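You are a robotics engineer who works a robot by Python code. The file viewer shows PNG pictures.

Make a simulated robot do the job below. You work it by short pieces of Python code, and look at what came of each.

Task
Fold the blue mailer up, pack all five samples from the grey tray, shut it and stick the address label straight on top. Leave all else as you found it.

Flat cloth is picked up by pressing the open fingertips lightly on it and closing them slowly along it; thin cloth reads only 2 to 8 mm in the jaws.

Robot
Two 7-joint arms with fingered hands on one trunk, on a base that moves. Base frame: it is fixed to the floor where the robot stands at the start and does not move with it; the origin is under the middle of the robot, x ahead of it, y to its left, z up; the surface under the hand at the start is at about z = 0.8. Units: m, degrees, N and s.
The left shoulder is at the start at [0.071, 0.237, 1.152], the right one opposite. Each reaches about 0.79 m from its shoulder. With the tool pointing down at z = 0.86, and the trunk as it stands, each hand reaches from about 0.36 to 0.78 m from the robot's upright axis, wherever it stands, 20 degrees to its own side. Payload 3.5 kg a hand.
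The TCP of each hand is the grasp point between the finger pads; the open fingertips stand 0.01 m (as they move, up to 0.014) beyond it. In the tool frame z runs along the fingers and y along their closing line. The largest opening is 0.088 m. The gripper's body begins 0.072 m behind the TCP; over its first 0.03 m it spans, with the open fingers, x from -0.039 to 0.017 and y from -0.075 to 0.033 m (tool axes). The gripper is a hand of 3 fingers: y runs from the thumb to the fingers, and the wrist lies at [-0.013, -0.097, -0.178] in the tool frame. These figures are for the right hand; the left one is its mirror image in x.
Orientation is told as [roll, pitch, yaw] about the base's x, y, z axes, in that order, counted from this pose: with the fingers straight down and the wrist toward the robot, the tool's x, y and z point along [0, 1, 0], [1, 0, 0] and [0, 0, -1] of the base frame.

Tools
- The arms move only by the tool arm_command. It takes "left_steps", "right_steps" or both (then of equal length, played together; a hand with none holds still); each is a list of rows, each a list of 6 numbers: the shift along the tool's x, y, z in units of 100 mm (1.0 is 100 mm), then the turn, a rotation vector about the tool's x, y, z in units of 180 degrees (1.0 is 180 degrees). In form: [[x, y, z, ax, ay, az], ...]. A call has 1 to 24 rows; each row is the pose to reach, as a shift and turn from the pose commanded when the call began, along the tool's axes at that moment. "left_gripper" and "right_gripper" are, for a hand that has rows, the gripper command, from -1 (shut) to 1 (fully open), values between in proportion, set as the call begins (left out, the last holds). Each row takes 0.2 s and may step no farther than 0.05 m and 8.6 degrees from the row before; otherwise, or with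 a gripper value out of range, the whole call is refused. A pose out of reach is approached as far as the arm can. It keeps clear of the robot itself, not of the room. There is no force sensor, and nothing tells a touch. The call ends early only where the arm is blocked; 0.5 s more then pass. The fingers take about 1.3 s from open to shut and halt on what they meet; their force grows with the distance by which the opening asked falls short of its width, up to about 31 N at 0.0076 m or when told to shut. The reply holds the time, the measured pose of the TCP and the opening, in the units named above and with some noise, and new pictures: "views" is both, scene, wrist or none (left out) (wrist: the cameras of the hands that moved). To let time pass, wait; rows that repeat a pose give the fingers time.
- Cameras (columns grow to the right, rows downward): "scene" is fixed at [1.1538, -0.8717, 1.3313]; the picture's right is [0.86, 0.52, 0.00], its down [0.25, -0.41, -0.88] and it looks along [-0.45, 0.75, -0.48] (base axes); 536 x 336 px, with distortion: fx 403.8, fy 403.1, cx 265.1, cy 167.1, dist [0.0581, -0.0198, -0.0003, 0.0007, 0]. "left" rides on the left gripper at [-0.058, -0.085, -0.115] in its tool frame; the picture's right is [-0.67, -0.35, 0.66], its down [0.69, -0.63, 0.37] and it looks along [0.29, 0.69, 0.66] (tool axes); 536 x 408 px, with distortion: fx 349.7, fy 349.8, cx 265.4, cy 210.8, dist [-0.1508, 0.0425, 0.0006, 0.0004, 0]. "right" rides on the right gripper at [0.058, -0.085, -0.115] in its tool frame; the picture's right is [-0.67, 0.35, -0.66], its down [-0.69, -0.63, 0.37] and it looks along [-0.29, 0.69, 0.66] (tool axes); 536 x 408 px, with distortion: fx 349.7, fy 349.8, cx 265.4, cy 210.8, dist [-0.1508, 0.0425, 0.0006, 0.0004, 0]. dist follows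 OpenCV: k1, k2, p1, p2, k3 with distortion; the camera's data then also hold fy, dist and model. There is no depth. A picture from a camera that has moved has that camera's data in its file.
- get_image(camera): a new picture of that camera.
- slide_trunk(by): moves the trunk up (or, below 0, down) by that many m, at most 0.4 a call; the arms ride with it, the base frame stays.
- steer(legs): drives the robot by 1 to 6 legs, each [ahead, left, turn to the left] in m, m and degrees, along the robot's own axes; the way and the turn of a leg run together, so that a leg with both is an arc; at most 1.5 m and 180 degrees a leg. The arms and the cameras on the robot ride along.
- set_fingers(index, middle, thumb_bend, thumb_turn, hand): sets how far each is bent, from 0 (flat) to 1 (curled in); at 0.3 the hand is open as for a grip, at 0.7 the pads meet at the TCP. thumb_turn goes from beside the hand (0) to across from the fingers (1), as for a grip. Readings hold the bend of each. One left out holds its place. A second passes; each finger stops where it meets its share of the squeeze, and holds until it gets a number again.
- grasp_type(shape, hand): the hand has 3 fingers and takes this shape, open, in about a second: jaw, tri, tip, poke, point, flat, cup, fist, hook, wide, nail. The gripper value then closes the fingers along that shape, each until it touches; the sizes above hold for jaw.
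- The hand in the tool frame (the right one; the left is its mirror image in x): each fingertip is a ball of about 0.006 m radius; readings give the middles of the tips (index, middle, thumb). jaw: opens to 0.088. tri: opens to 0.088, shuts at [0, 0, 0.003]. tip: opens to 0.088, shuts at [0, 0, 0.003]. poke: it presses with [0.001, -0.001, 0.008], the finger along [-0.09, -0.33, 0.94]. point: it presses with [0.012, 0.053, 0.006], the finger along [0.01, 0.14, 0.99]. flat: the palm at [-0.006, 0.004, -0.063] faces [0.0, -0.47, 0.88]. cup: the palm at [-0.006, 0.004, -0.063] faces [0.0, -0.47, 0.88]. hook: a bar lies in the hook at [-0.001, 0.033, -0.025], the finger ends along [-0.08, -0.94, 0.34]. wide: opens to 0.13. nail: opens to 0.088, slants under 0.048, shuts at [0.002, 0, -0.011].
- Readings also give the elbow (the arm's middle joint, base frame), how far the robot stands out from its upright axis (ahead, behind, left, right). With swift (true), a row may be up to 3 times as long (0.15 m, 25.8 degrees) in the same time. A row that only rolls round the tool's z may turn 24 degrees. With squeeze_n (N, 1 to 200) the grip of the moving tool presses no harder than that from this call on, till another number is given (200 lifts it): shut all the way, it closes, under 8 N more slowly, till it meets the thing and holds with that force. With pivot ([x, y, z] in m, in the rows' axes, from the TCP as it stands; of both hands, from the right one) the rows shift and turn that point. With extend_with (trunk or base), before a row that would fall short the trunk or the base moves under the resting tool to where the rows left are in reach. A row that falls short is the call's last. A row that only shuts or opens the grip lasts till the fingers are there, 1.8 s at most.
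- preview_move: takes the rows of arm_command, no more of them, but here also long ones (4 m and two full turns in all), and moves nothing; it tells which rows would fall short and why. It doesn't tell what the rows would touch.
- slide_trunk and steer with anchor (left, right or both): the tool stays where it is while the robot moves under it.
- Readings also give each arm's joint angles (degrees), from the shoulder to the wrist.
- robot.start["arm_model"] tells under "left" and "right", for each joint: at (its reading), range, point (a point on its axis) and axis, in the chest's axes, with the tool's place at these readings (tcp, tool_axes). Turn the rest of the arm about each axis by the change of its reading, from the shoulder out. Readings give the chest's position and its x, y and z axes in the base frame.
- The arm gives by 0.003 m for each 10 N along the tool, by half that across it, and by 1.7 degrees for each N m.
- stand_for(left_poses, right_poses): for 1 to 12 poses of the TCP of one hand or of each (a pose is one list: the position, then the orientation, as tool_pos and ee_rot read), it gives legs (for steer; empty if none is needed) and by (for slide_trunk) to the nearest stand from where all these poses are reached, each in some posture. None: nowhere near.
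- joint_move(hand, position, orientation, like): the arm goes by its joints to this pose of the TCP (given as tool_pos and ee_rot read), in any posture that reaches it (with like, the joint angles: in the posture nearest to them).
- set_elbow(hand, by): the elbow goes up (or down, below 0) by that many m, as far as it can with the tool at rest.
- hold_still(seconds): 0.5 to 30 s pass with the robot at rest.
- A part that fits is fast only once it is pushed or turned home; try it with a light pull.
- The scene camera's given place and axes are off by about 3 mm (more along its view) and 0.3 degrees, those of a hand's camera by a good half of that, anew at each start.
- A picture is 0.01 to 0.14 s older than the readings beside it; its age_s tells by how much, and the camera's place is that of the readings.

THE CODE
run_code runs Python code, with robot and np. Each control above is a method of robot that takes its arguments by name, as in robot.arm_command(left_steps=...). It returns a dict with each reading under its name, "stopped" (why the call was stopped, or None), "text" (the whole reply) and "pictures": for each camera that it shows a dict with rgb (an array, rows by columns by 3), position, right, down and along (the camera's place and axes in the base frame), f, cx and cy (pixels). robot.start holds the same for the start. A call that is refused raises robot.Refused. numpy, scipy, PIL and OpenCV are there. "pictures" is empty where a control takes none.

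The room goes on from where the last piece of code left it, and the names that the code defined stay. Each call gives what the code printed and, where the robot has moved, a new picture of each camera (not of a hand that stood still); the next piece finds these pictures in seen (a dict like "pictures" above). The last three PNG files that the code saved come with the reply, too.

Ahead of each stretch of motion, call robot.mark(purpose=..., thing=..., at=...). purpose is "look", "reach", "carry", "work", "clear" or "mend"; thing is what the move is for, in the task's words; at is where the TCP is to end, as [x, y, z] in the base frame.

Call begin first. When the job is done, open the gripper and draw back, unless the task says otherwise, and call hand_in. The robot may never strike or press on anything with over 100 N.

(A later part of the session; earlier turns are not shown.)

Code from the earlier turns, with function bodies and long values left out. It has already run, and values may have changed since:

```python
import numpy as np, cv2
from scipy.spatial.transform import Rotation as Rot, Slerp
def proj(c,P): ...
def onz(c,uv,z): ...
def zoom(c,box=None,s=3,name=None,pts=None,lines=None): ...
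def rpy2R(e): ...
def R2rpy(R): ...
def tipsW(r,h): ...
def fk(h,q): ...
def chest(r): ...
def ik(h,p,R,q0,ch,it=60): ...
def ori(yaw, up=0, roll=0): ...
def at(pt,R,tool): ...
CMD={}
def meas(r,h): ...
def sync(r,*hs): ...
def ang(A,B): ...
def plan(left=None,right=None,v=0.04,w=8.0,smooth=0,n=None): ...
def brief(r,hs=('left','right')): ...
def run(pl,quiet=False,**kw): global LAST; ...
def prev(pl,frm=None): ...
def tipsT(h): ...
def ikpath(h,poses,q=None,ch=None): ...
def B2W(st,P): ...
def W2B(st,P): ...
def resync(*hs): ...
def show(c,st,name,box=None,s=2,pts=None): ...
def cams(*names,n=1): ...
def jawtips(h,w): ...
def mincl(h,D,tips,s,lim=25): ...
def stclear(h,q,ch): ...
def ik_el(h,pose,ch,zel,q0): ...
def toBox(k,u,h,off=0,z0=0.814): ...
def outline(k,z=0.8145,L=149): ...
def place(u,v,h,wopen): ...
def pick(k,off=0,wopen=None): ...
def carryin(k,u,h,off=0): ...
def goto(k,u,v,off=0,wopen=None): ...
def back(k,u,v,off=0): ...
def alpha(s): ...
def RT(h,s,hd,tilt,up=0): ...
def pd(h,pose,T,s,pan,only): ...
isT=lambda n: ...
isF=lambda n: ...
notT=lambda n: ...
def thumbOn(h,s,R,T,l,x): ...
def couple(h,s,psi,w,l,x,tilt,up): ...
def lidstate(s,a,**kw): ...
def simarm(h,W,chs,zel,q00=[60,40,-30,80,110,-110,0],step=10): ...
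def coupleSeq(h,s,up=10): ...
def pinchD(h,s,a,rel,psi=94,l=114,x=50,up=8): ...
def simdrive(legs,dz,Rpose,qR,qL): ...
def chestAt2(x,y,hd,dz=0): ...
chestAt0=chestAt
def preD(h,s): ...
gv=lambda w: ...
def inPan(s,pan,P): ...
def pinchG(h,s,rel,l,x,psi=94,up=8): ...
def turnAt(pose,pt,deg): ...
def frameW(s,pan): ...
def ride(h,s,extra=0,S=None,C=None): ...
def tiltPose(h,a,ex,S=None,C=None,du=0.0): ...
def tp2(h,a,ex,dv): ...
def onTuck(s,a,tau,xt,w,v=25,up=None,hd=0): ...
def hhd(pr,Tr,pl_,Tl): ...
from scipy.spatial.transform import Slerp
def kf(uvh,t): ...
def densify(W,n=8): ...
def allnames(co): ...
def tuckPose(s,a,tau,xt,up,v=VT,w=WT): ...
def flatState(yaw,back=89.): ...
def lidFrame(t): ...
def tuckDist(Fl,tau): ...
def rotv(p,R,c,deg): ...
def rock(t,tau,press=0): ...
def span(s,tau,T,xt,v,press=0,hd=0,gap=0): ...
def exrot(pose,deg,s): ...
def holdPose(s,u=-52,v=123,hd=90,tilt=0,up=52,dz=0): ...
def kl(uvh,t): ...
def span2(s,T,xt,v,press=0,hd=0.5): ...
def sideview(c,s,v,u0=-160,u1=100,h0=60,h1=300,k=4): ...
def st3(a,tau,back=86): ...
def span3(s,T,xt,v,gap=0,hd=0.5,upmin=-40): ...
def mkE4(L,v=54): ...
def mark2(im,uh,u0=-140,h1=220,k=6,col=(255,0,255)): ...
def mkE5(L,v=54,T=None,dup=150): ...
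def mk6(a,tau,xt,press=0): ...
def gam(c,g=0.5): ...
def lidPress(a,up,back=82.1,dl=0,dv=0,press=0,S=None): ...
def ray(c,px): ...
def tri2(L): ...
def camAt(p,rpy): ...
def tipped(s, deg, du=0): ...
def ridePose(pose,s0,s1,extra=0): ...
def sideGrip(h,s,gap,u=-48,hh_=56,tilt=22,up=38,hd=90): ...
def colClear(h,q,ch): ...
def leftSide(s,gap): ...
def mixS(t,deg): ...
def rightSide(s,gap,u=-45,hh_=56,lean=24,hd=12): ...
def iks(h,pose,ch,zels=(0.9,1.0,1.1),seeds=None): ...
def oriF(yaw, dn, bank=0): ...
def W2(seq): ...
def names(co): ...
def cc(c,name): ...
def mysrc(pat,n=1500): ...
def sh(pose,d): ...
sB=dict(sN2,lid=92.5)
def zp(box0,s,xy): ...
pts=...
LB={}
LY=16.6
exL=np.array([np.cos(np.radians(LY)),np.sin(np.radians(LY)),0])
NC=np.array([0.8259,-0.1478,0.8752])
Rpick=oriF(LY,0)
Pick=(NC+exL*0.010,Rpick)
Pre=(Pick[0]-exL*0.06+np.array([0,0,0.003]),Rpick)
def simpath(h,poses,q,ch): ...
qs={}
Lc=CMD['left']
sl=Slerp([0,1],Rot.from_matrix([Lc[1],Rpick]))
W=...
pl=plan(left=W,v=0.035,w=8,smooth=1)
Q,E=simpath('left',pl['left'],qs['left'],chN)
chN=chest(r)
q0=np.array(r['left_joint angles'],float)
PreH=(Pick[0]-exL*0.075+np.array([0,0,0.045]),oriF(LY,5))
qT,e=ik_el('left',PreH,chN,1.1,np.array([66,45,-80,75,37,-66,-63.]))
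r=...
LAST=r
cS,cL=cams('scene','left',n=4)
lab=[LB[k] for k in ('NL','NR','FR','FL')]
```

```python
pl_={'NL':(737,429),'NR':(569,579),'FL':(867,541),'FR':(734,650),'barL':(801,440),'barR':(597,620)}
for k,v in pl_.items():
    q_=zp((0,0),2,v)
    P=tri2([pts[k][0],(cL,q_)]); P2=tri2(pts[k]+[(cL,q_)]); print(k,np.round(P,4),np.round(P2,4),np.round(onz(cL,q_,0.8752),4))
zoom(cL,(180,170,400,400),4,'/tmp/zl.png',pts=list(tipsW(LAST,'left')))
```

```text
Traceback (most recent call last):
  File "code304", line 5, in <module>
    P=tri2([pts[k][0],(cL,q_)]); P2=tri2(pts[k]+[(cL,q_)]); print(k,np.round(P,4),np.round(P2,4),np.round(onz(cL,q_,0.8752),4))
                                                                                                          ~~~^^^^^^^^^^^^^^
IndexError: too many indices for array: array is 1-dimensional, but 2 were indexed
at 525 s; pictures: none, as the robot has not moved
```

```python
for k,v in pl_.items():
    q_=zp((0,0),2,v)
    P=tri2([pts[k][0],(cL,q_)]); P2=tri2(pts[k]+[(cL,q_)]); print(k,np.round(P,4),np.round(P2,4),np.round(onz(cL,[q_],0.8752),4))
zoom(cL,(180,170,400,400),4,'/tmp/zl.png',pts=list(tipsW(LAST,'left')))
```

```text
Traceback (most recent call last):
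  File "code305", line 4, in <module>
    P=tri2([pts[k][0],(cL,q_)]); P2=tri2(pts[k]+[(cL,q_)]); print(k,np.round(P,4),np.round(P2,4),np.round(onz(cL,[q_],0.8752),4))
                                                                                                          ~~~^^^^^^^^^^^^^^^^
  File "code269", line 4, in ray
    K_=np.array([[c['f'],0,c['cx']],[0,c.get('fy',c['f']),c['cy']],[0,0,1]]); n=cv2.undistortPoints(np.array([[px]],float),K_,np.array(c['dist'],float))[0,0]
                                                                                ~~~~~~~~~~~~~~~~~~~^^^^^^^^^^^^^^^^^^^^^^^^^^^^^^^^^^^^^^^^^^^^^^^^^^^^^
cv2.error: OpenCV(4.12.0) /io/opencv/modules/core/src/matrix_transform.cpp:181: error: (-215:Assertion failed) _src.dims() <= 2 && esz <= 32 in function 'transpose'
at 525 s; pictures: none, as the robot has not moved
```

```python
def onz(c,px,z):
    o,d=ray(c,px); return o+d*(z-o[2])/d[2]
for k,v in pl_.items():
    q_=zp((0,0),2,v)
    P=tri2([pts[k][0],(cL,q_)]); P2=tri2(pts[k]+[(cL,q_)]); print(k,np.round(P,4),np.round(P2,4),np.round(onz(cL,q_,0.8752),4))
zoom(cL,(180,170,400,400),4,'/tmp/zl.png',pts=list(tipsW(LAST,'left')))
```

```text
NL [ 0.8126 -0.1075  0.8745] [ 0.8141 -0.1097  0.8747] [ 0.8115 -0.1078  0.8752]
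NR [ 0.835  -0.1807  0.8727] [ 0.8372 -0.1831  0.8736] [ 0.8319 -0.1798  0.8752]
FL [ 0.9236 -0.0745  0.8739] [ 0.9251 -0.0772  0.8752] [ 0.9191 -0.076   0.8752]
FR [ 0.9455 -0.1479  0.8733] [ 0.9462 -0.1497  0.8748] [ 0.9412 -0.1478  0.8752]
barL [ 0.8365 -0.0889  0.8736] [ 0.8384 -0.0907  0.8743] [ 0.8341 -0.0896  0.8752]
barR [ 0.8653 -0.1832  0.8739] [ 0.8676 -0.1861  0.8744] [ 0.8624 -0.183   0.8752]
at 525 s; pictures: zl.png
```

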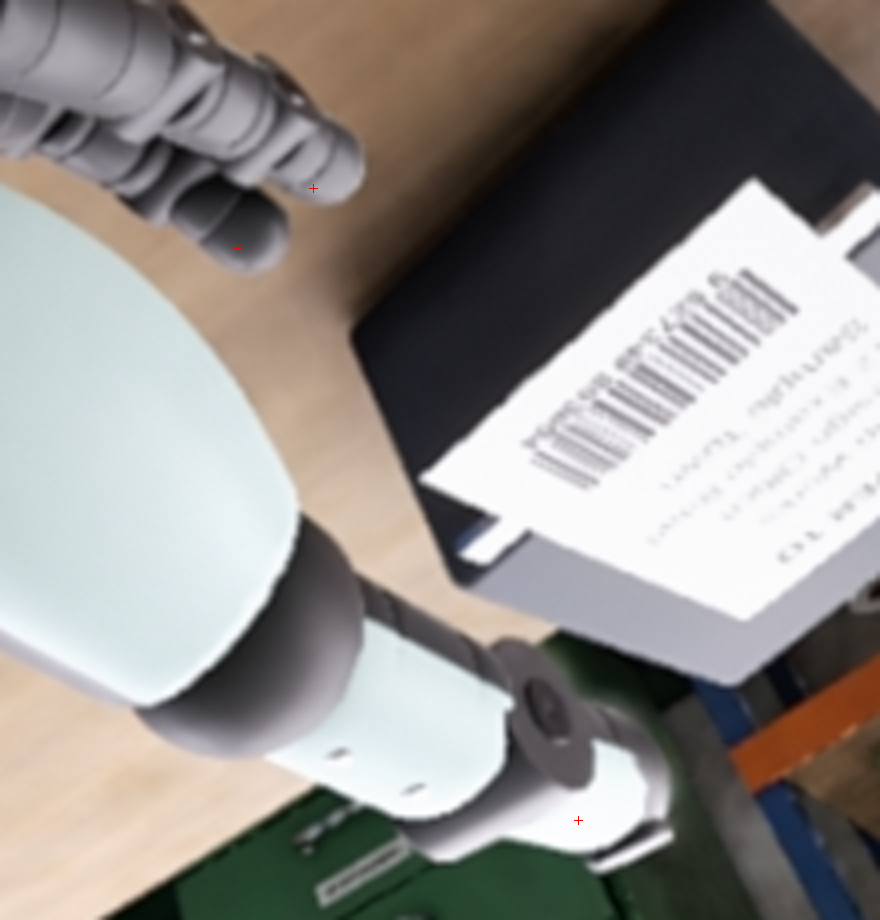

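```python
def fixL(c): return dict(c,cx=c['cx']+3.0,cy=c['cy']-5.0)
Pick=(NC+exL*0.0105+np.array([0,0,-0.0008]),Rpick)
A1=(Pick[0]-exL*0.05+np.array([0,0,0.012]),oriF(LY,1.5)); A2=(Pick[0]-exL*0.028+np.array([0,0,0.001]),Rpick); A3=(Pick[0]-exL*0.008,Rpick)
pl=plan(left=[A1,A2,A3],v=0.013,w=4,smooth=1); print(len(pl['left']),prev(pl))
print(mincl('left',pl['left'],jawtips('left',0.05),sB,40))
robot.mark(purpose='reach',thing='address label',at=[float(x) for x in Pick[0]])
r=run(pl,left_gripper=gv(0.026))
cS,cL,cR=cams('scene','left','right',n=4); cL=fixL(cL)
print([np.round([(t-NC)@exL*1000,(t-NC)@np.cross([0,0,1],exL)*1000,(t-NC)[2]*1000],1) for t in tipsW(LAST,'left')])
zoom(cL,(180,120,480,400),3.5,'/tmp/zl.png',pts=list(tipsW(LAST,'left'))+lab); zoom(cS,(250,120,385,230),8,'/tmp/now_s.png',pts=list(tipsW(LAST,'left')))
```

```text
8 every row is in reach
left fingertips at the last pose, as now bent (base frame): [[0.83, -0.141, 0.831], [0.833, -0.155, 0.83], [0.831, -0.147, 0.918]]
{'table': (18.2, 'm1', 7)}
  > left joints allow a turn about the tool's z of: [70.0, -160.0]
left t 527.8 [ 0.8279 -0.1475  0.873 ] [-56.3  89.5 140. ] err mm [-0.4 -0.4 -1.4] deg 0.6 w 0.0254 q [ 63  45 -73  72  38 -73 -66]
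[array([  5.7,   4.4, -21. ]), array([  5.3,  -9.5, -21. ]), array([ 4.6,  0.2, 17.3])]
at 528 s; pictures: scene, left, zl.png, now_s.png
```

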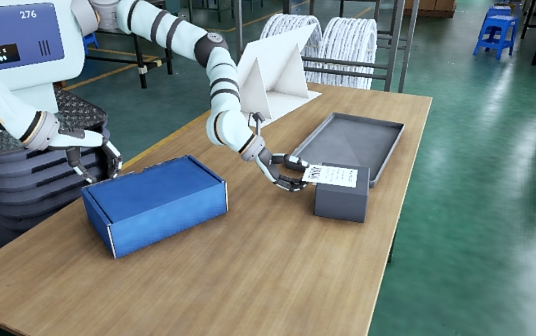

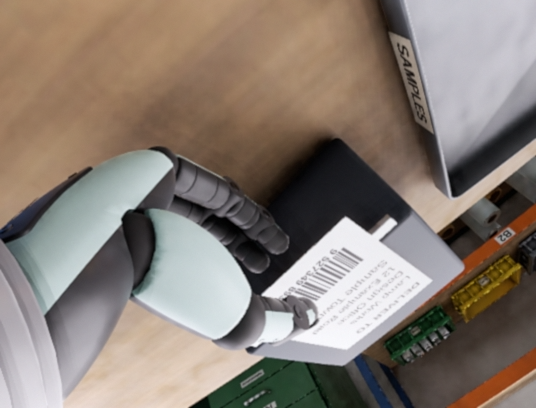

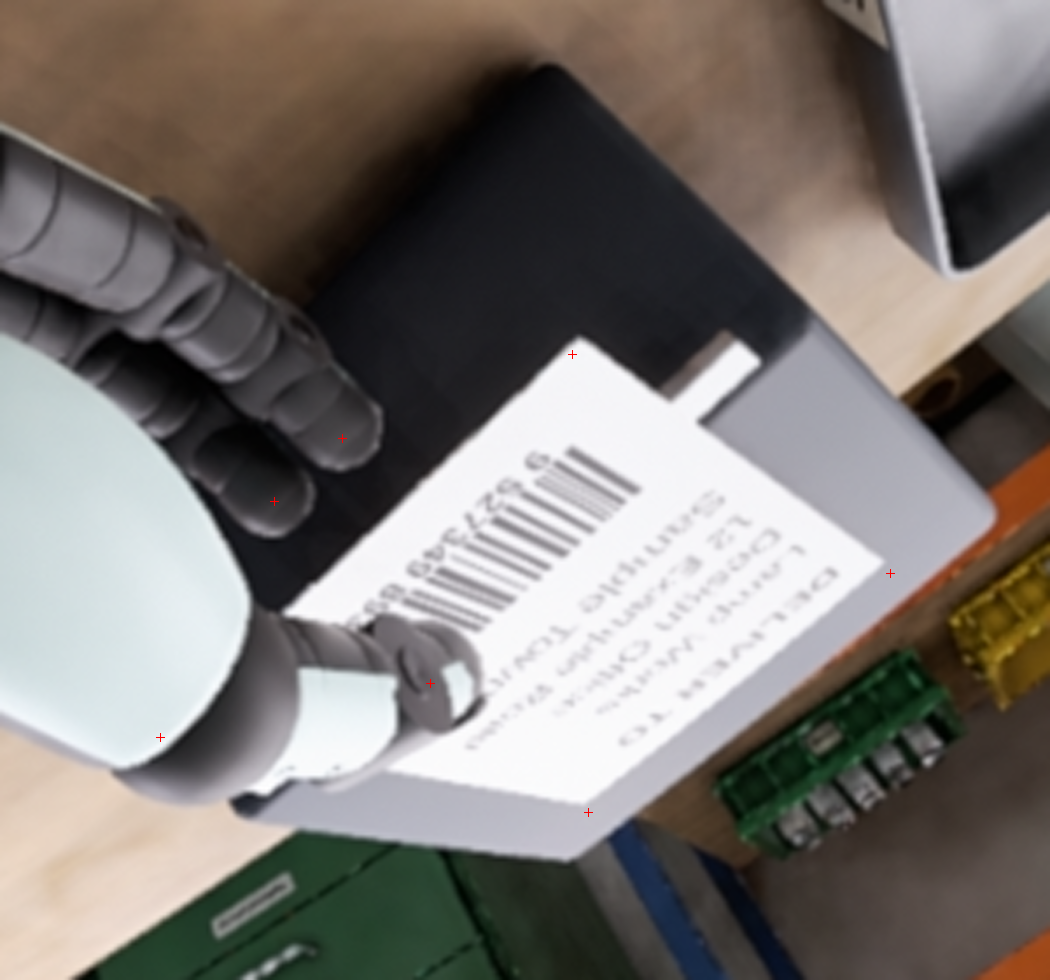

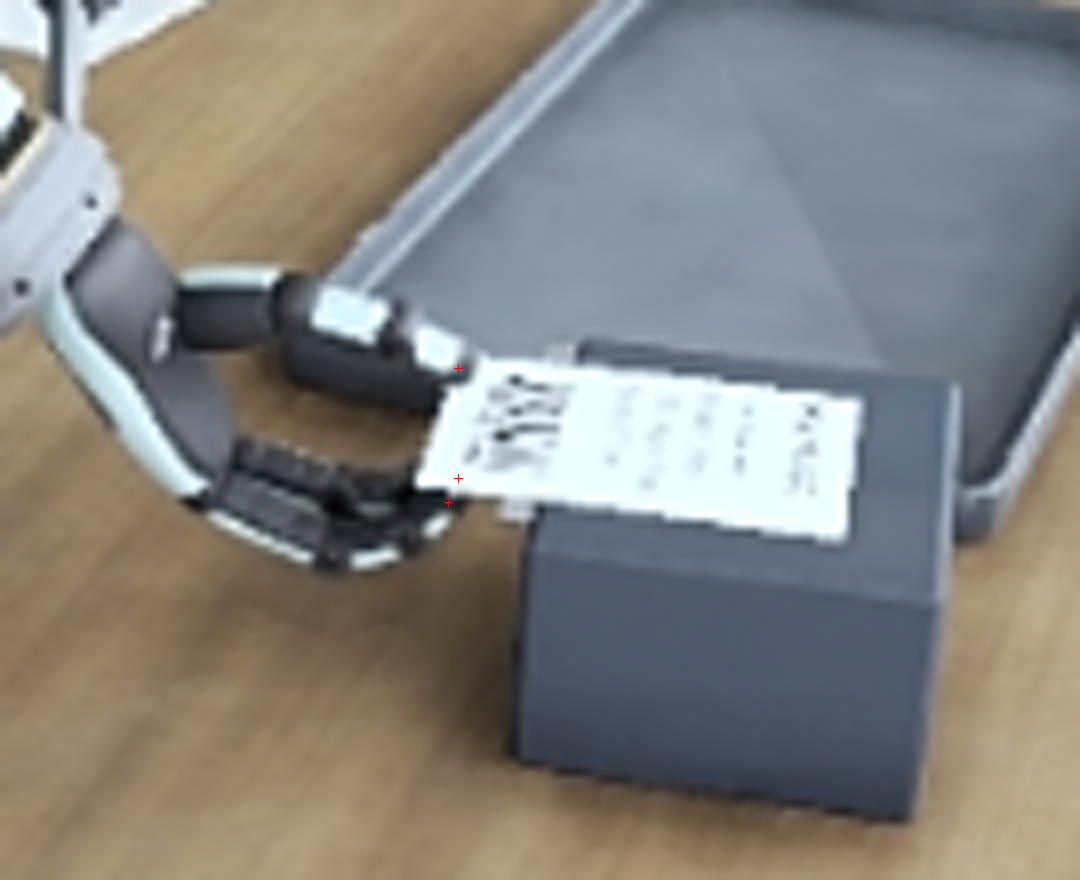

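```python
Pick=(NC+exL*0.0115+np.array([0,0,0.0006]),Rpick)
r=run(plan(left=[Pick],n=2),quiet=True)
r=run({'left':[CMD['left']]},left_gripper=-1,squeeze_n=15)
cS,cL,cR=cams('scene','left','right',n=4); cL=fixL(cL)
print([np.round([(t-NC)@exL*1000,(t-NC)@np.cross([0,0,1],exL)*1000,(t-NC)[2]*1000],1) for t in tipsW(LAST,'left')])
zoom(cL,(180,120,480,400),3.5,'/tmp/zl.png',pts=list(tipsW(LAST,'left'))+lab); zoom(cS,(250,120,385,230),8,'/tmp/now_s.png',pts=lab)
```

```text
> left joints allow a turn about the tool's z of: [70.0, -150.0]
left t 530.0 [ 0.837  -0.146   0.8752] [-58.   89.5 138.2] err mm [ 0.1 -1.5 -0.6] deg 0.6 w 0.0 q [ 64  44 -73  70  38 -71 -67]
[array([14.6,  3. , -4. ]), array([ 14.3, -11.1,  -4.3]), array([13. , -1.4,  4. ])]
at 530 s; pictures: scene, left, zl.png, now_s.png
```

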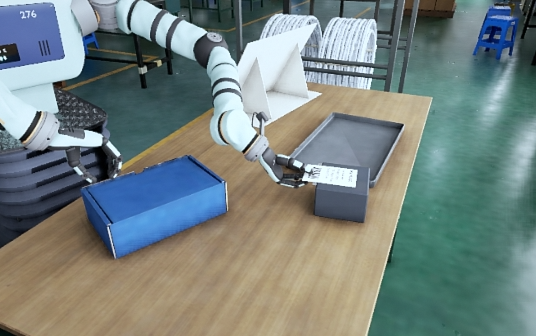

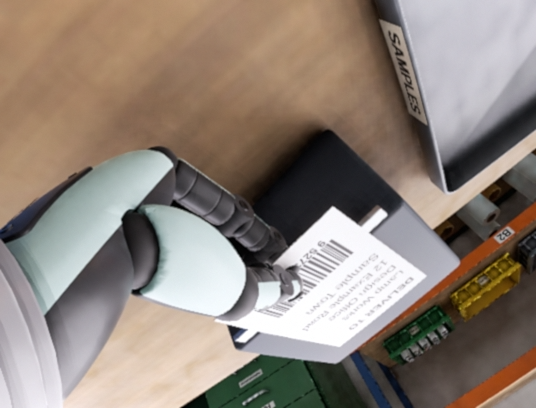

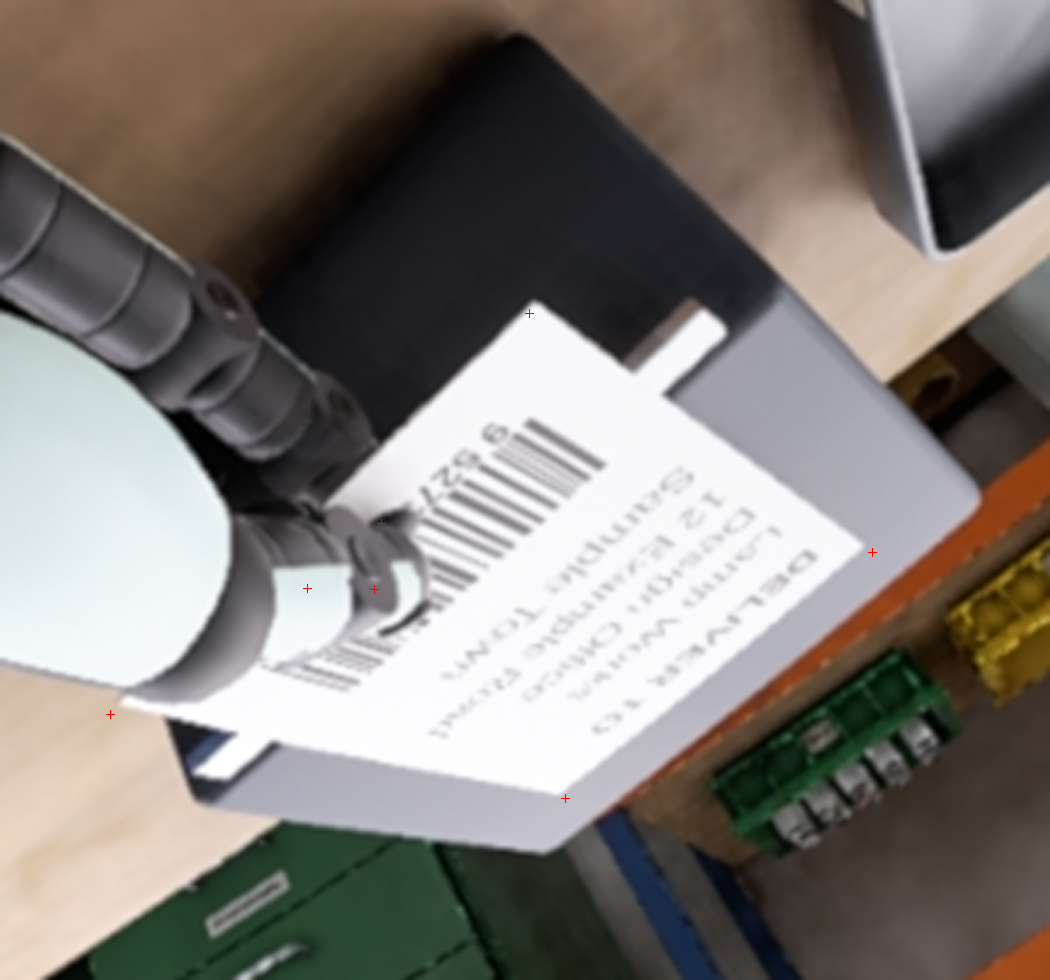

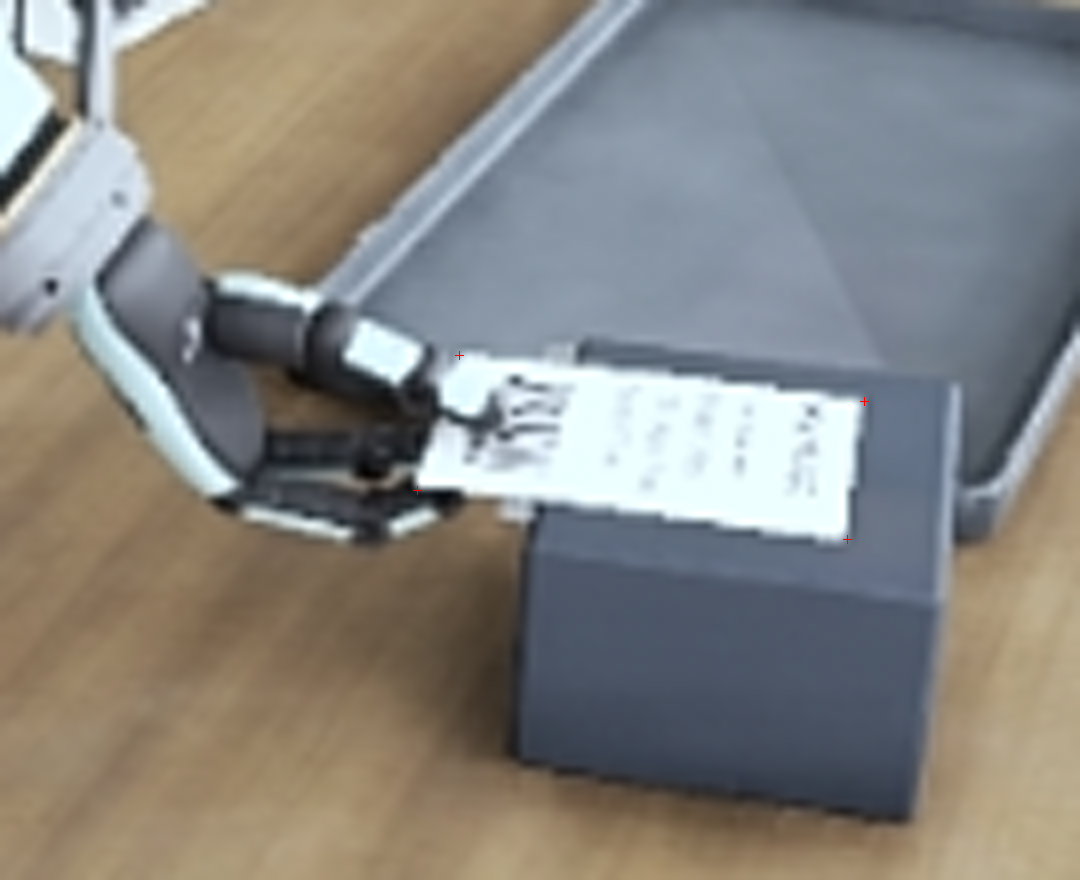

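```python
cLpin=cL; posePin=meas(LAST,'left')
Z_=np.array([0,0,1.])
P1=(Pick[0]-exL*0.004+Z_*0.008,Rpick); P2=(Pick[0]-exL*0.02+Z_*0.035,Rpick)
robot.mark(purpose='carry',thing='address label',at=[float(x) for x in B2W(sB,(-42,0,118))])
r=run(plan(left=[P1,P2],v=0.007,w=4,smooth=1))
cS,cL,cR=cams('scene','left','right',n=4); cL=fixL(cL)
def labW(pose): return [pose[0]+pose[1]@(posePin[1].T@(P-posePin[0])) for P in lab]
zoom(cL,(180,120,480,400),3.5,'/tmp/zl.png',pts=labW(meas(LAST,'left'))); zoom(cS,(250,110,385,230),8,'/tmp/now_s.png',pts=labW(meas(LAST,'left'))); zoom(cR,(240,50,380,200),7,'/tmp/zr.png',pts=labW(meas(LAST,'left')))
```

```text
> left joints allow a turn about the tool's z of: [110.0, -200.0]
left t 531.9 [ 0.8167 -0.1496  0.9108] [-51.5  89.6 144.9] err mm [-1.1  0.6  0. ] deg 0.4 w 0.0 q [ 64  49 -71  81  43 -80 -65]
at 532 s; pictures: scene, left, zl.png, now_s.png, zr.png
```

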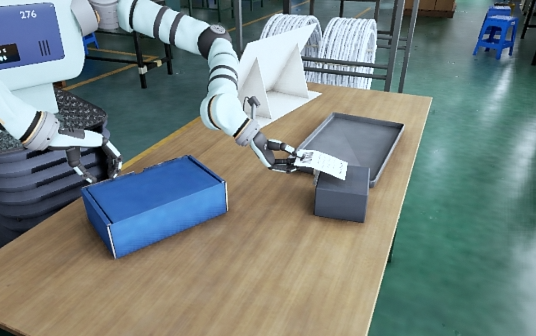

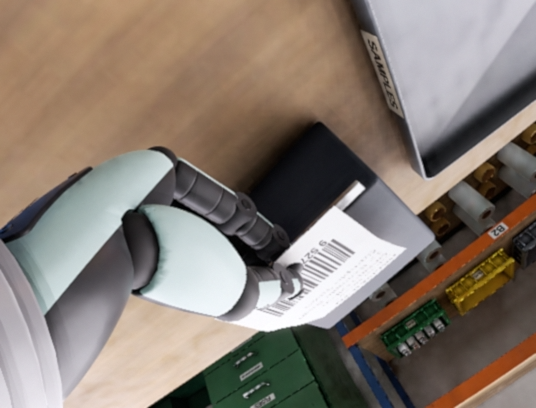

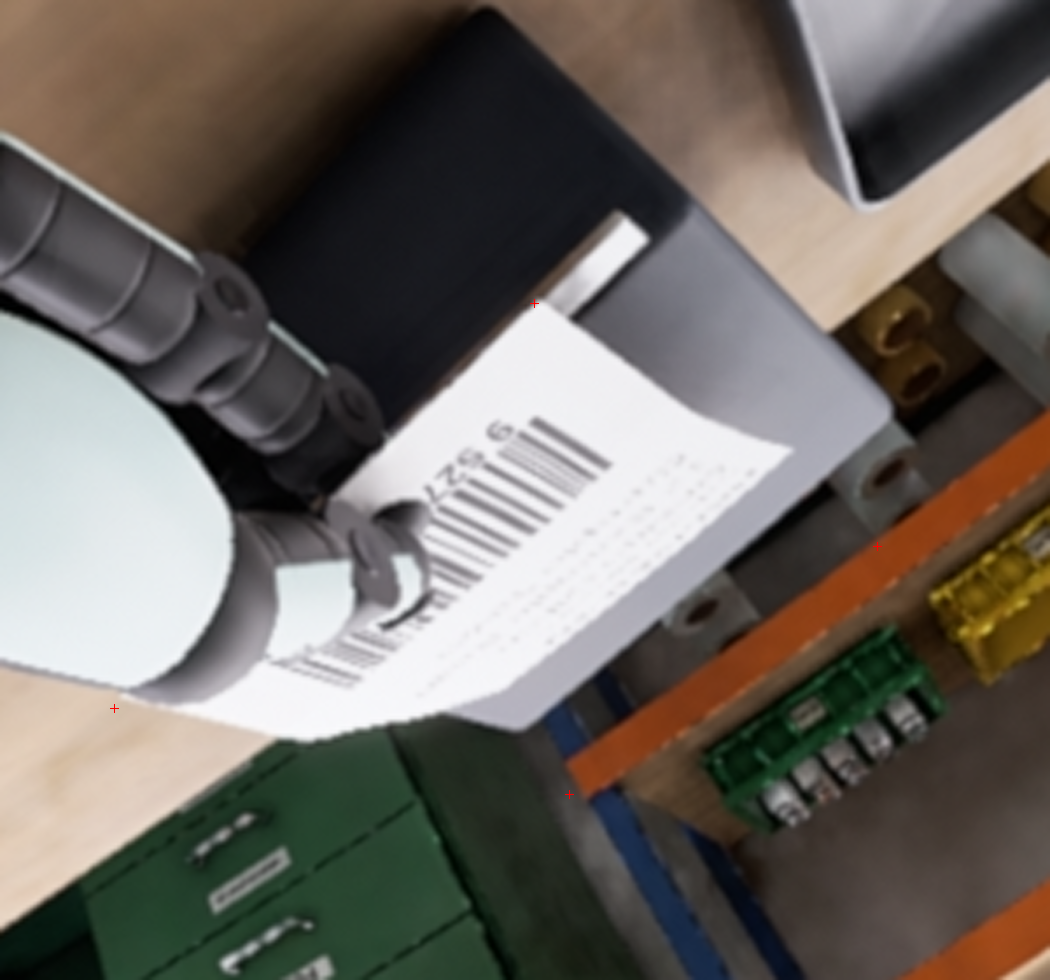

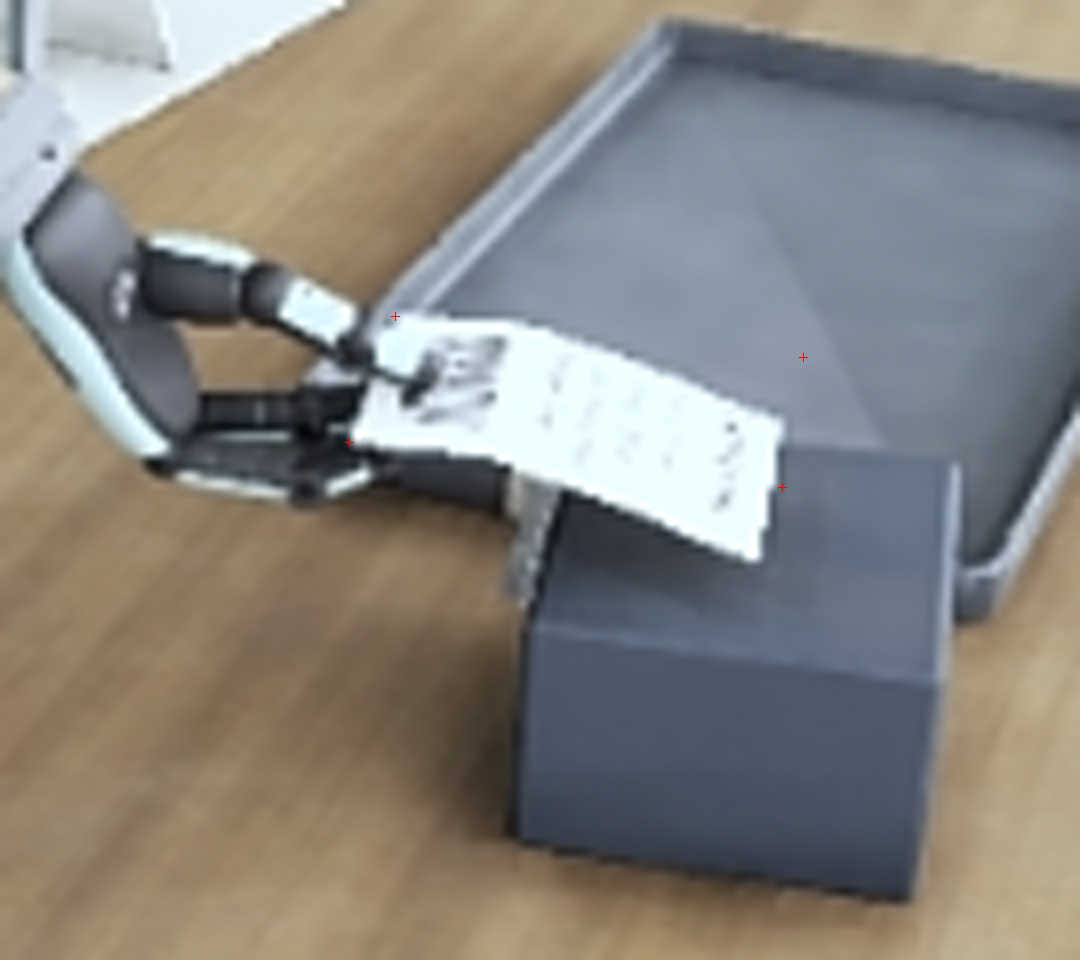

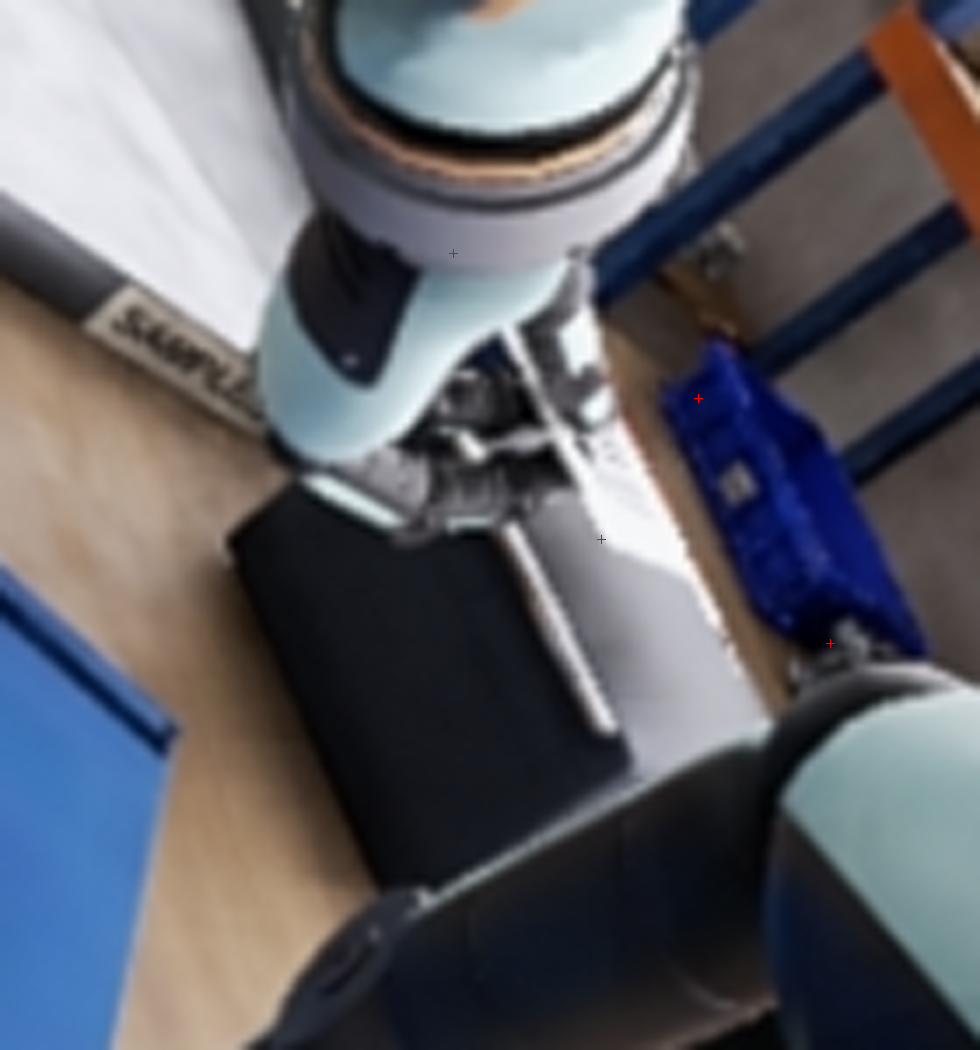

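```python
FLp=tri2([(cS,zp((250,110),8,(783,420))),(cL,zp((180,120),3.5,(793,451)))]); FRp=tri2([(cS,zp((250,110),8,(759,561))),(cL,zp((180,120),3.5,(505,692)))])
pm=meas(LAST,'left'); print(FLp,FRp,[np.round(pm[1].T@(P-pm[0])*1000,1) for P in (FLp,FRp)])
yB=sB['yaw']
Hov=(B2W(sB,(-44,0,150)),oriF(yB,12))
W=[(np.array([0.785,-0.165,0.955]),oriF(13,2)),(np.array([0.68,-0.24,0.975]),oriF(-2,6)),(B2W(sB,(-30,25,162)),oriF(yB+4,10)),Hov]
pl=plan(left=W,v=0.028,w=5,smooth=2); print(len(pl['left']),prev(pl))
chN=chest(LAST); Q,E=simpath('left',pl['left'],np.array(LAST['left_joint angles'],float),chN)
for q,e,P in list(zip(Q,E,pl['left']))[::2]+[(Q[-1],E[-1],pl['left'][-1])]: print(np.round(q).astype(int),round(e,4),colClear('left',q,chN)[0],round(stclear('left',q,chN),3),hhd(CMD['right'],tipsT('right'),P,tipsT('left')))
print(mincl('left',pl['left'],tipsT('left'),sB,60))
```

```text
[ 0.9008 -0.0828  0.8902] [ 0.9225 -0.1556  0.8884] [array([-40.2,  20.4,  99.7]), array([35.8, 21.7, 99.9])]
15 every row is in reach
left fingertips at the last pose, as now bent (base frame): [[0.542, -0.344, 0.949], [0.535, -0.359, 0.948], [0.54, -0.35, 0.956]]
[ 64  50 -70  84  44 -82 -64] 0.0 0.262 0.096 (176, 'i1', 'wrist')
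[ 65  55 -68  97  51 -89 -63] 0.0 0.249 0.082 (173, 'i1', 'wrist')
[ 65  57 -68 108  54 -94 -62] 0.0 0.216 0.077 (164, 'i1', 'wrist')
[ 65  57 -68 117  57 -99 -60] 0.0 0.179 0.077 (160, 'i1', 'ring')
[  66   55  -70  124   59 -103  -57] 0.0 0.138 0.083 (150, 'i1', 'ring')
[  66   51  -72  129   61 -108  -54] 0.0 0.1 0.098 (132, 'i1', 'm3')
[  67   46  -74  132   64 -114  -50] 0.0 0.066 0.12 (99, 'i2', 'm3')
[  67   42  -76  133   64 -114  -51] 0.0001 0.049 0.137 (88, 'i2', 'm3')
[  67   42  -76  133   64 -114  -51] 0.0001 0.049 0.137 (88, 'i2', 'm3')
{'strL': (57.8, 'm1', 7), 'outL': (59.3, 'm1', 7), 'inL': (58.9, 'm1', 8), 'lid': (43.0, 'm1', 14), 'front': (41.2, 'm1', 14), 'tuck': (44.5, 'm1', 14)}
at 532 s; pictures: scene
```

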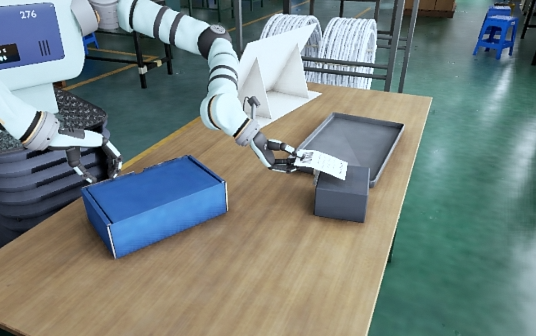

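```python
Hov=(B2W(sB,(-41,0,150)),oriF(yB,18))
W=[(np.array([0.785,-0.165,0.955]),oriF(13,3)),(np.array([0.68,-0.24,0.978]),oriF(-2,9)),(B2W(sB,(-28,25,165)),oriF(yB+4,15)),Hov]
pl=plan(left=W,v=0.028,w=5,smooth=2)
robot.mark(purpose='carry',thing='address label',at=[float(x) for x in B2W(sB,(-42,0,112))])
r=run(pl)
cS,cL,cR=cams('scene','left','right',n=5); cL=fixL(cL)
tgt=[B2W(sB,(u,v,77)) for u,v in ((-57.5,38),(-57.5,-38),(57.5,-38),(57.5,38))]
show(cL,sB,'/tmp/zl.png',None,2,pts=tgt); show(cS,sB,'/tmp/now_s.png',(60,110,260,270),5,pts=tgt); show(cR,sB,'/tmp/zr.png',(0,0,340,408),2.5,pts=tgt)
```

```text
> left joints allow a turn about the tool's z of: [120.0, -170.0]
left t 536.1 [ 0.5413 -0.3508  0.9518] [ -0.7  71.4 157.3] err mm [ 0.8  0.9 -1. ] deg 0.7 w 0.0 q [  70   43  -74  131   73 -112  -54]
at 536 s; pictures: scene, left, zl.png, now_s.png, zr.png
```

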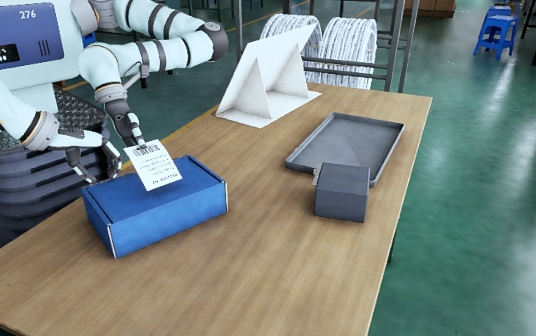

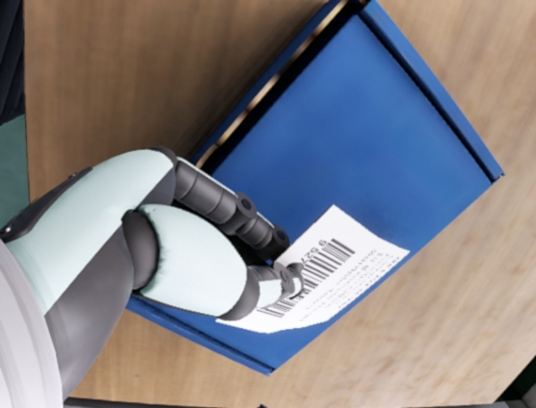

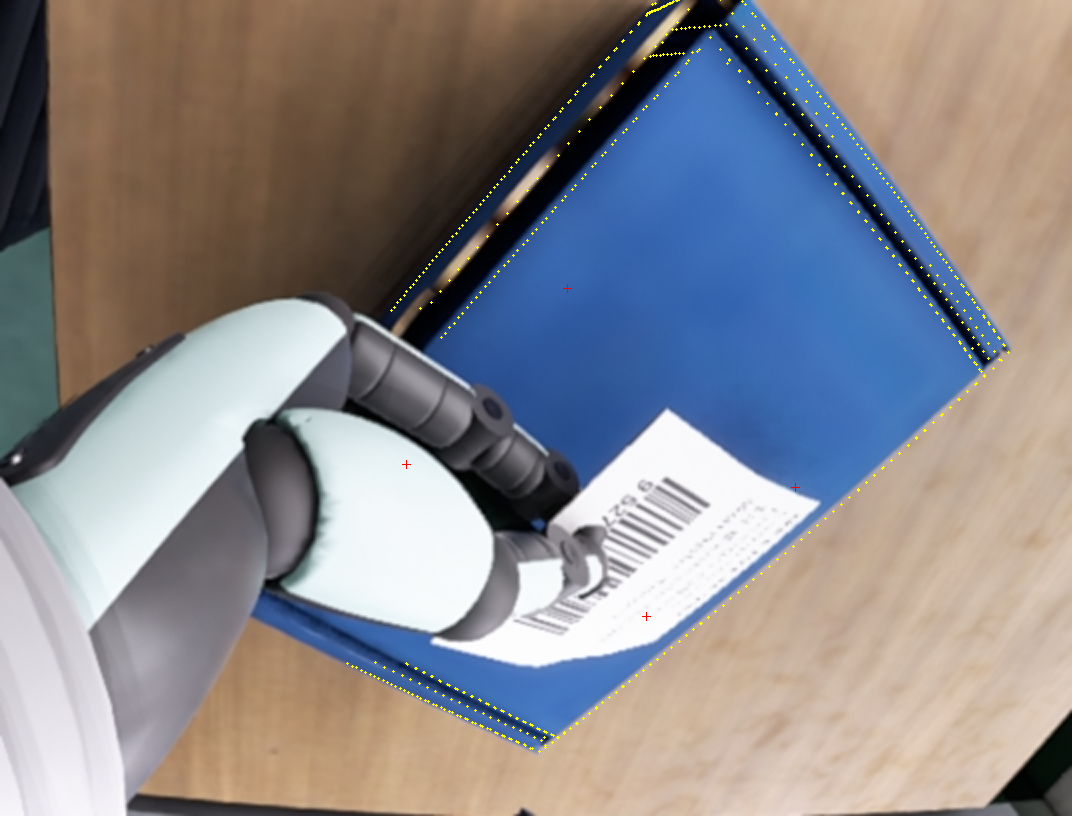

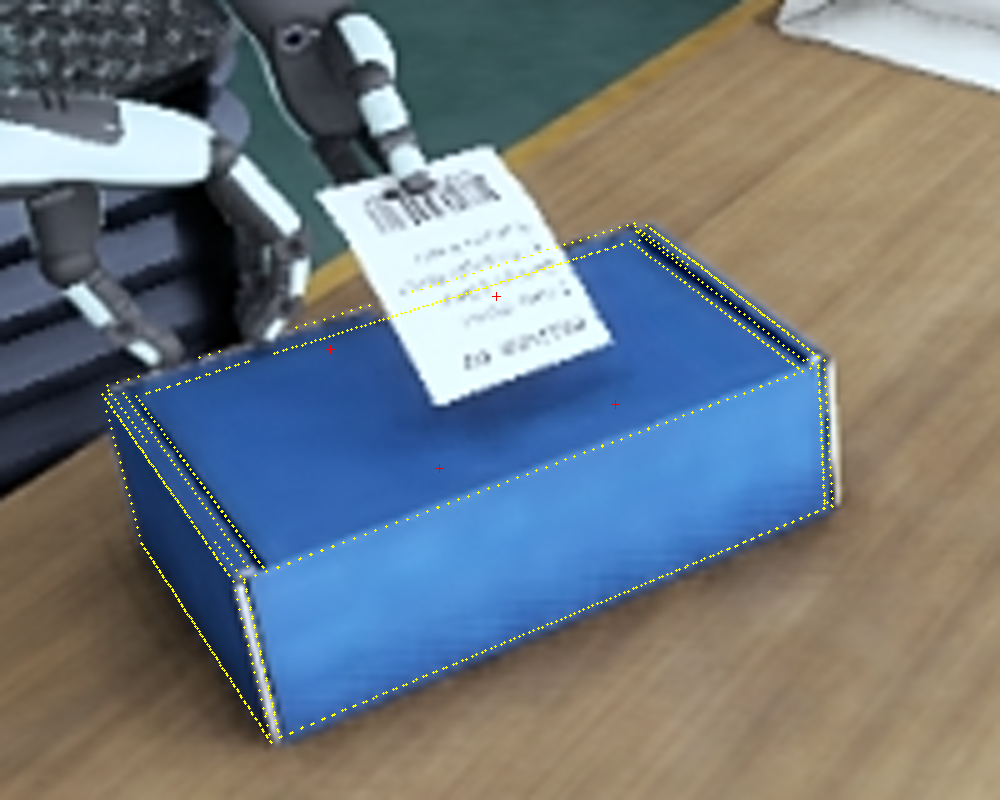

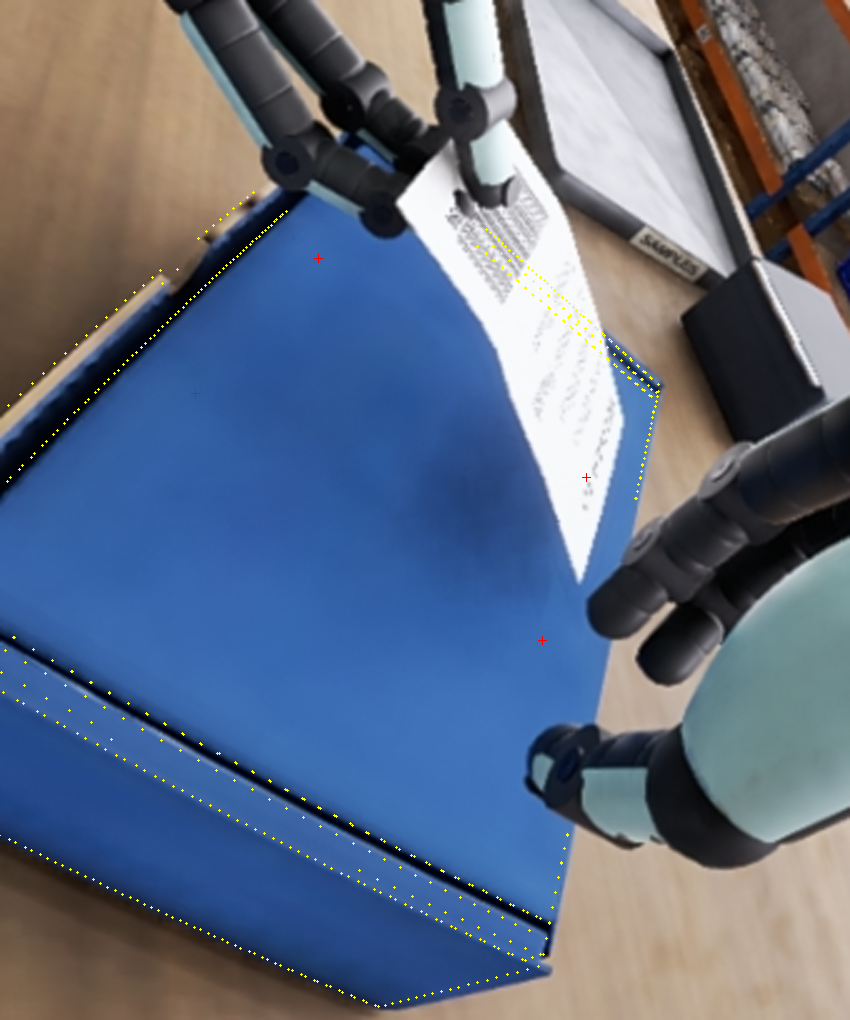

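```python
def zS(p): return zp((60,110),5,p)
def zL(p): return zp((0,0),2,p)
def zR(p): return zp((0,0),2.5,p)
from scipy.ndimage import map_coordinates as mc_, gaussian_filter as gf_
def edgeLine(c,p0,p1,chan=0,hw=3.5,t0=0.12,t1=0.88,n=25):
    # subpixel straight edge near p0-p1; returns rays through the edge points
    I=gf_(np.asarray(c['rgb'],float)[...,chan],0.6); p0=np.array(p0); p1=np.array(p1); d=(p1-p0)/np.linalg.norm(p1-p0); nn=np.array([-d[1],d[0]]); o=np.linspace(-hw,hw,57); out=[]
    for t in np.linspace(t0,t1,n):
        P=p0+(p1-p0)*t+o[:,None]*nn; v=mc_(I,[P[:,1],P[:,0]],order=3); g=np.abs(np.gradient(v)); g=np.maximum(g-0.5*g.max(),0); out.append(p0+(p1-p0)*t+nn*(o@g/g.sum()))
    return np.array(out)
obs={'NL':[(cS,zS((492,146))),(cL,zL((668,408)))],'NR':[(cS,zS((314,191))),(cL,zL((430,641))),(cR,zR((396,203)))],
'FL':[(cS,zS((615,341))),(cL,zL((821,502))),(cR,zR((624,420)))],'FR':[(cS,zS((438,407))),(cL,zL((655,643))),(cR,zR((580,583)))],
'lidBL':[(cS,zS((806,363))),(cL,zL((984,369)))],'lidBR':[(cS,zS((266,570))),(cL,zL((548,738))),(cR,zR((551,925)))]}
C_={}
for k,v in obs.items():
    P=tri2(v); C_[k]=W2B(sB,P); print(k,np.round(C_[k],1),[np.round(np.array(proj(c,P[None])).ravel()[:2]-np.array(p_),1).tolist() for c,p_ in v])
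def yawOf(d): return np.degrees(np.arctan2(d[1],d[0]))
print('long',yawOf(C_['FL']+C_['FR']-C_['NL']-C_['NR']),'far edge',yawOf(C_['FL']-C_['FR'])-90,'near',yawOf(C_['NL']-C_['NR'])-90,'lid back',yawOf(C_['lidBL']-C_['lidBR'])-90)
hF=(C_['FL'][2]+C_['FR'][2])/2
def lineYaw(c,a,b,h,**k):
    E=edgeLine(c,a,b,**k); Q=np.array([W2B(sB,onz(c,e,B2W(sB,(0,0,h))[2])) for e in E]); m=Q[:,:2].mean(0); u_,s_,vt=np.linalg.svd(Q[:,:2]-m); d=vt[0]
    return round((yawOf(d)+45)%90-45,2),np.round(m,1),round(s_[1]/np.sqrt(len(Q)),2)
print('far edge L',lineYaw(cL,zL((821,502)),zL((655,643)),hF,hw=2.5),'S',lineYaw(cS,zS((615,341)),zS((438,407)),hF,hw=2),'R',lineYaw(cR,zR((624,420)),zR((580,583)),hF))
print('back L',lineYaw(cL,zL((984,372)),zL((548,742)),77,hw=2.5,chan=0),'R',lineYaw(cR,zR((657,400)),zR((551,925)),77,t0=0.6,t1=0.95))
print('lid left L',lineYaw(cL,zL((716,30)),zL((984,369)),77,chan=2,hw=2.5),'lid front L',lineYaw(cL,zL((716,30)),zL((430,345)),75,chan=2,hw=3),'lid right R',lineYaw(cR,zR((0,630)),zR((551,925)),77,chan=2,hw=2))
```

```text
NL [-52.1  43.8 152.5] [[-0.1, 0.0], [0.6, -0.3]]
NR [-50.1 -33.5 153.6] [[0.5, 0.5], [1.4, 3.5], [-3.0, -2.4]]
FL [ 49.8  43.9 101. ] [[-0.3, 0.3], [2.9, 1.5], [-1.8, -0.5]]
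FR [ 50.3 -33.   99.5] [[-0.4, 0.2], [1.9, 0.6], [-1.3, -0.5]]
lidBL [ 78.  116.3  77. ] [[-0.5, 0.4], [2.0, -0.6]]
lidBR [  79.3 -115.1   76.3] [[-0.9, -0.1], [2.8, 0.3], [-2.7, -0.2]]
long 0.16327807589406249 far edge 0.3818018310205957 near 1.5438005644659398 lid back 0.3103626801417789
far edge L (np.float64(-0.86), array([48.3,  6.3]), np.float64(0.19)) S (np.float64(1.69), array([49.2,  5.7]), np.float64(0.29)) R (np.float64(-0.74), array([52.2,  3.4]), np.float64(0.16))
back L (np.float64(-0.06), array([75.5,  8.1]), np.float64(2.19)) R (np.float64(0.73), array([ 82.1, -80.3]), np.float64(0.88))
lid left L (np.float64(0.06), array([ -9.2, 115.1]), np.float64(0.09)) lid front L (np.float64(-0.17), array([-76.9,  59.6]), np.float64(0.04)) lid right R (np.float64(0.5), array([   5. , -114.9]), np.float64(0.19))
at 536 s; pictures: none, as the robot has not moved
```

```python
TLp=tipsT('left'); print(TLp)
vC=-4.3
def Lp(u,h,dn): return (B2W(sB,(u,vC,h)),oriF(yB+0.2,dn))
LW=[Lp(-34,136,18),Lp(-33,126,19),Lp(-36,116,21),Lp(-39.5,108,23)]
TRw=np.array([[0.005,0.0255,0.0035],[-0.009,0.026,0.003],[0,-0.027,0.002]])   # wide shape at about 42 mm
Rp0=ori(yB+88,1.0,0)
def Rp(u,h,v=0.5): return at(B2W(sB,(u,v,h)),Rp0,np.array([-0.001,-0.0005,0.0028]))
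RW=[(B2W(sB,(38,-60,135)),ori(62,5,0)),Rp(41,108)]
pl=plan(left=LW,right=RW,v=0.012,w=3,smooth=1); print(len(pl['left']),prev(pl))
sLid=dict(sB,lid=92.5)
print(mincl('left',pl['left'],TLp,sLid,20)); print([hhd(a_,TRw,b_,TLp) for a_,b_ in zip(pl['right'],pl['left'])][::2], hhd(Rp(41,78),TRw,LW[-1],TLp))
for h in ('left','right'):
    Q,E=simpath(h,pl[h]+([Rp(41,78),Rp(0,78),Rp(-45,78)] if h=='right' else []),np.array(LAST[h+'_joint angles'],float),chest(LAST)); print(h,np.round(Q[[0,len(Q)//2,-4,-3,-2,-1]]).astype(int).tolist(),E.max())
print([np.round(W2B(sB,Rp(41,78)[0]+Rp0@t),1) for t in TRw])
print(mincl('left',[LW[-1]],jawtips('left',0.012),sLid,20))
```

```text
[[-0.0069  0.0027  0.0032]
 [ 0.0097  0.0042  0.0032]
 [-0.001  -0.004   0.0021]]
11 every row is in reach
left fingertips at the last pose, as now bent (base frame): [[0.543, -0.349, 0.907], [0.537, -0.364, 0.906], [0.543, -0.355, 0.914]]
right fingertips at the last pose, as now bent (base frame): [[0.617, -0.364, 0.91], [0.63, -0.37, 0.91], [0.608, -0.396, 0.91]]
{'front': (7.1, 'm1', 10), 'lid': (8.1, 'm1', 10), 'tuck': (9.5, 'm1', 10)}
[(77, 'i2', 'm3'), (64, 'i2', 'm3'), (56, 'i2', 't2'), (53, 'i2', 't2'), (58, 'i3', 't2'), (64, 't2', 't2')] (55, 't1', 't2')
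left [[70, 42, -74, 130, 72, -111, -54], [68, 41, -75, 127, 69, -109, -56], [68, 40, -76, 126, 69, -108, -57], [67, 40, -76, 125, 70, -107, -57], [67, 40, -76, 125, 71, -107, -58], [67, 40, -76, 125, 71, -107, -58]] 0.00010080400504563587
right [[113, 48, -125, 102, 9, 9, 89], [114, 30, -127, 84, -2, 19, 101], [112, 24, -126, 77, -6, 23, 105], [108, 22, -126, 74, -8, 21, 104], [111, 24, -126, 86, -7, 11, 110], [114, 23, -127, 96, -4, 1, 114]] 8.893623461653082e-05
[array([35.9, 26.7, 77.8]), array([49.9, 26.7, 78.3]), array([ 39.1, -26. ,  78.3])]
{'front': (1.1, 'm1', 0), 'lid': (3.7, 'm2', 0), 'tuck': (5.2, 'm1', 0)}
at 536 s; pictures: scene
```

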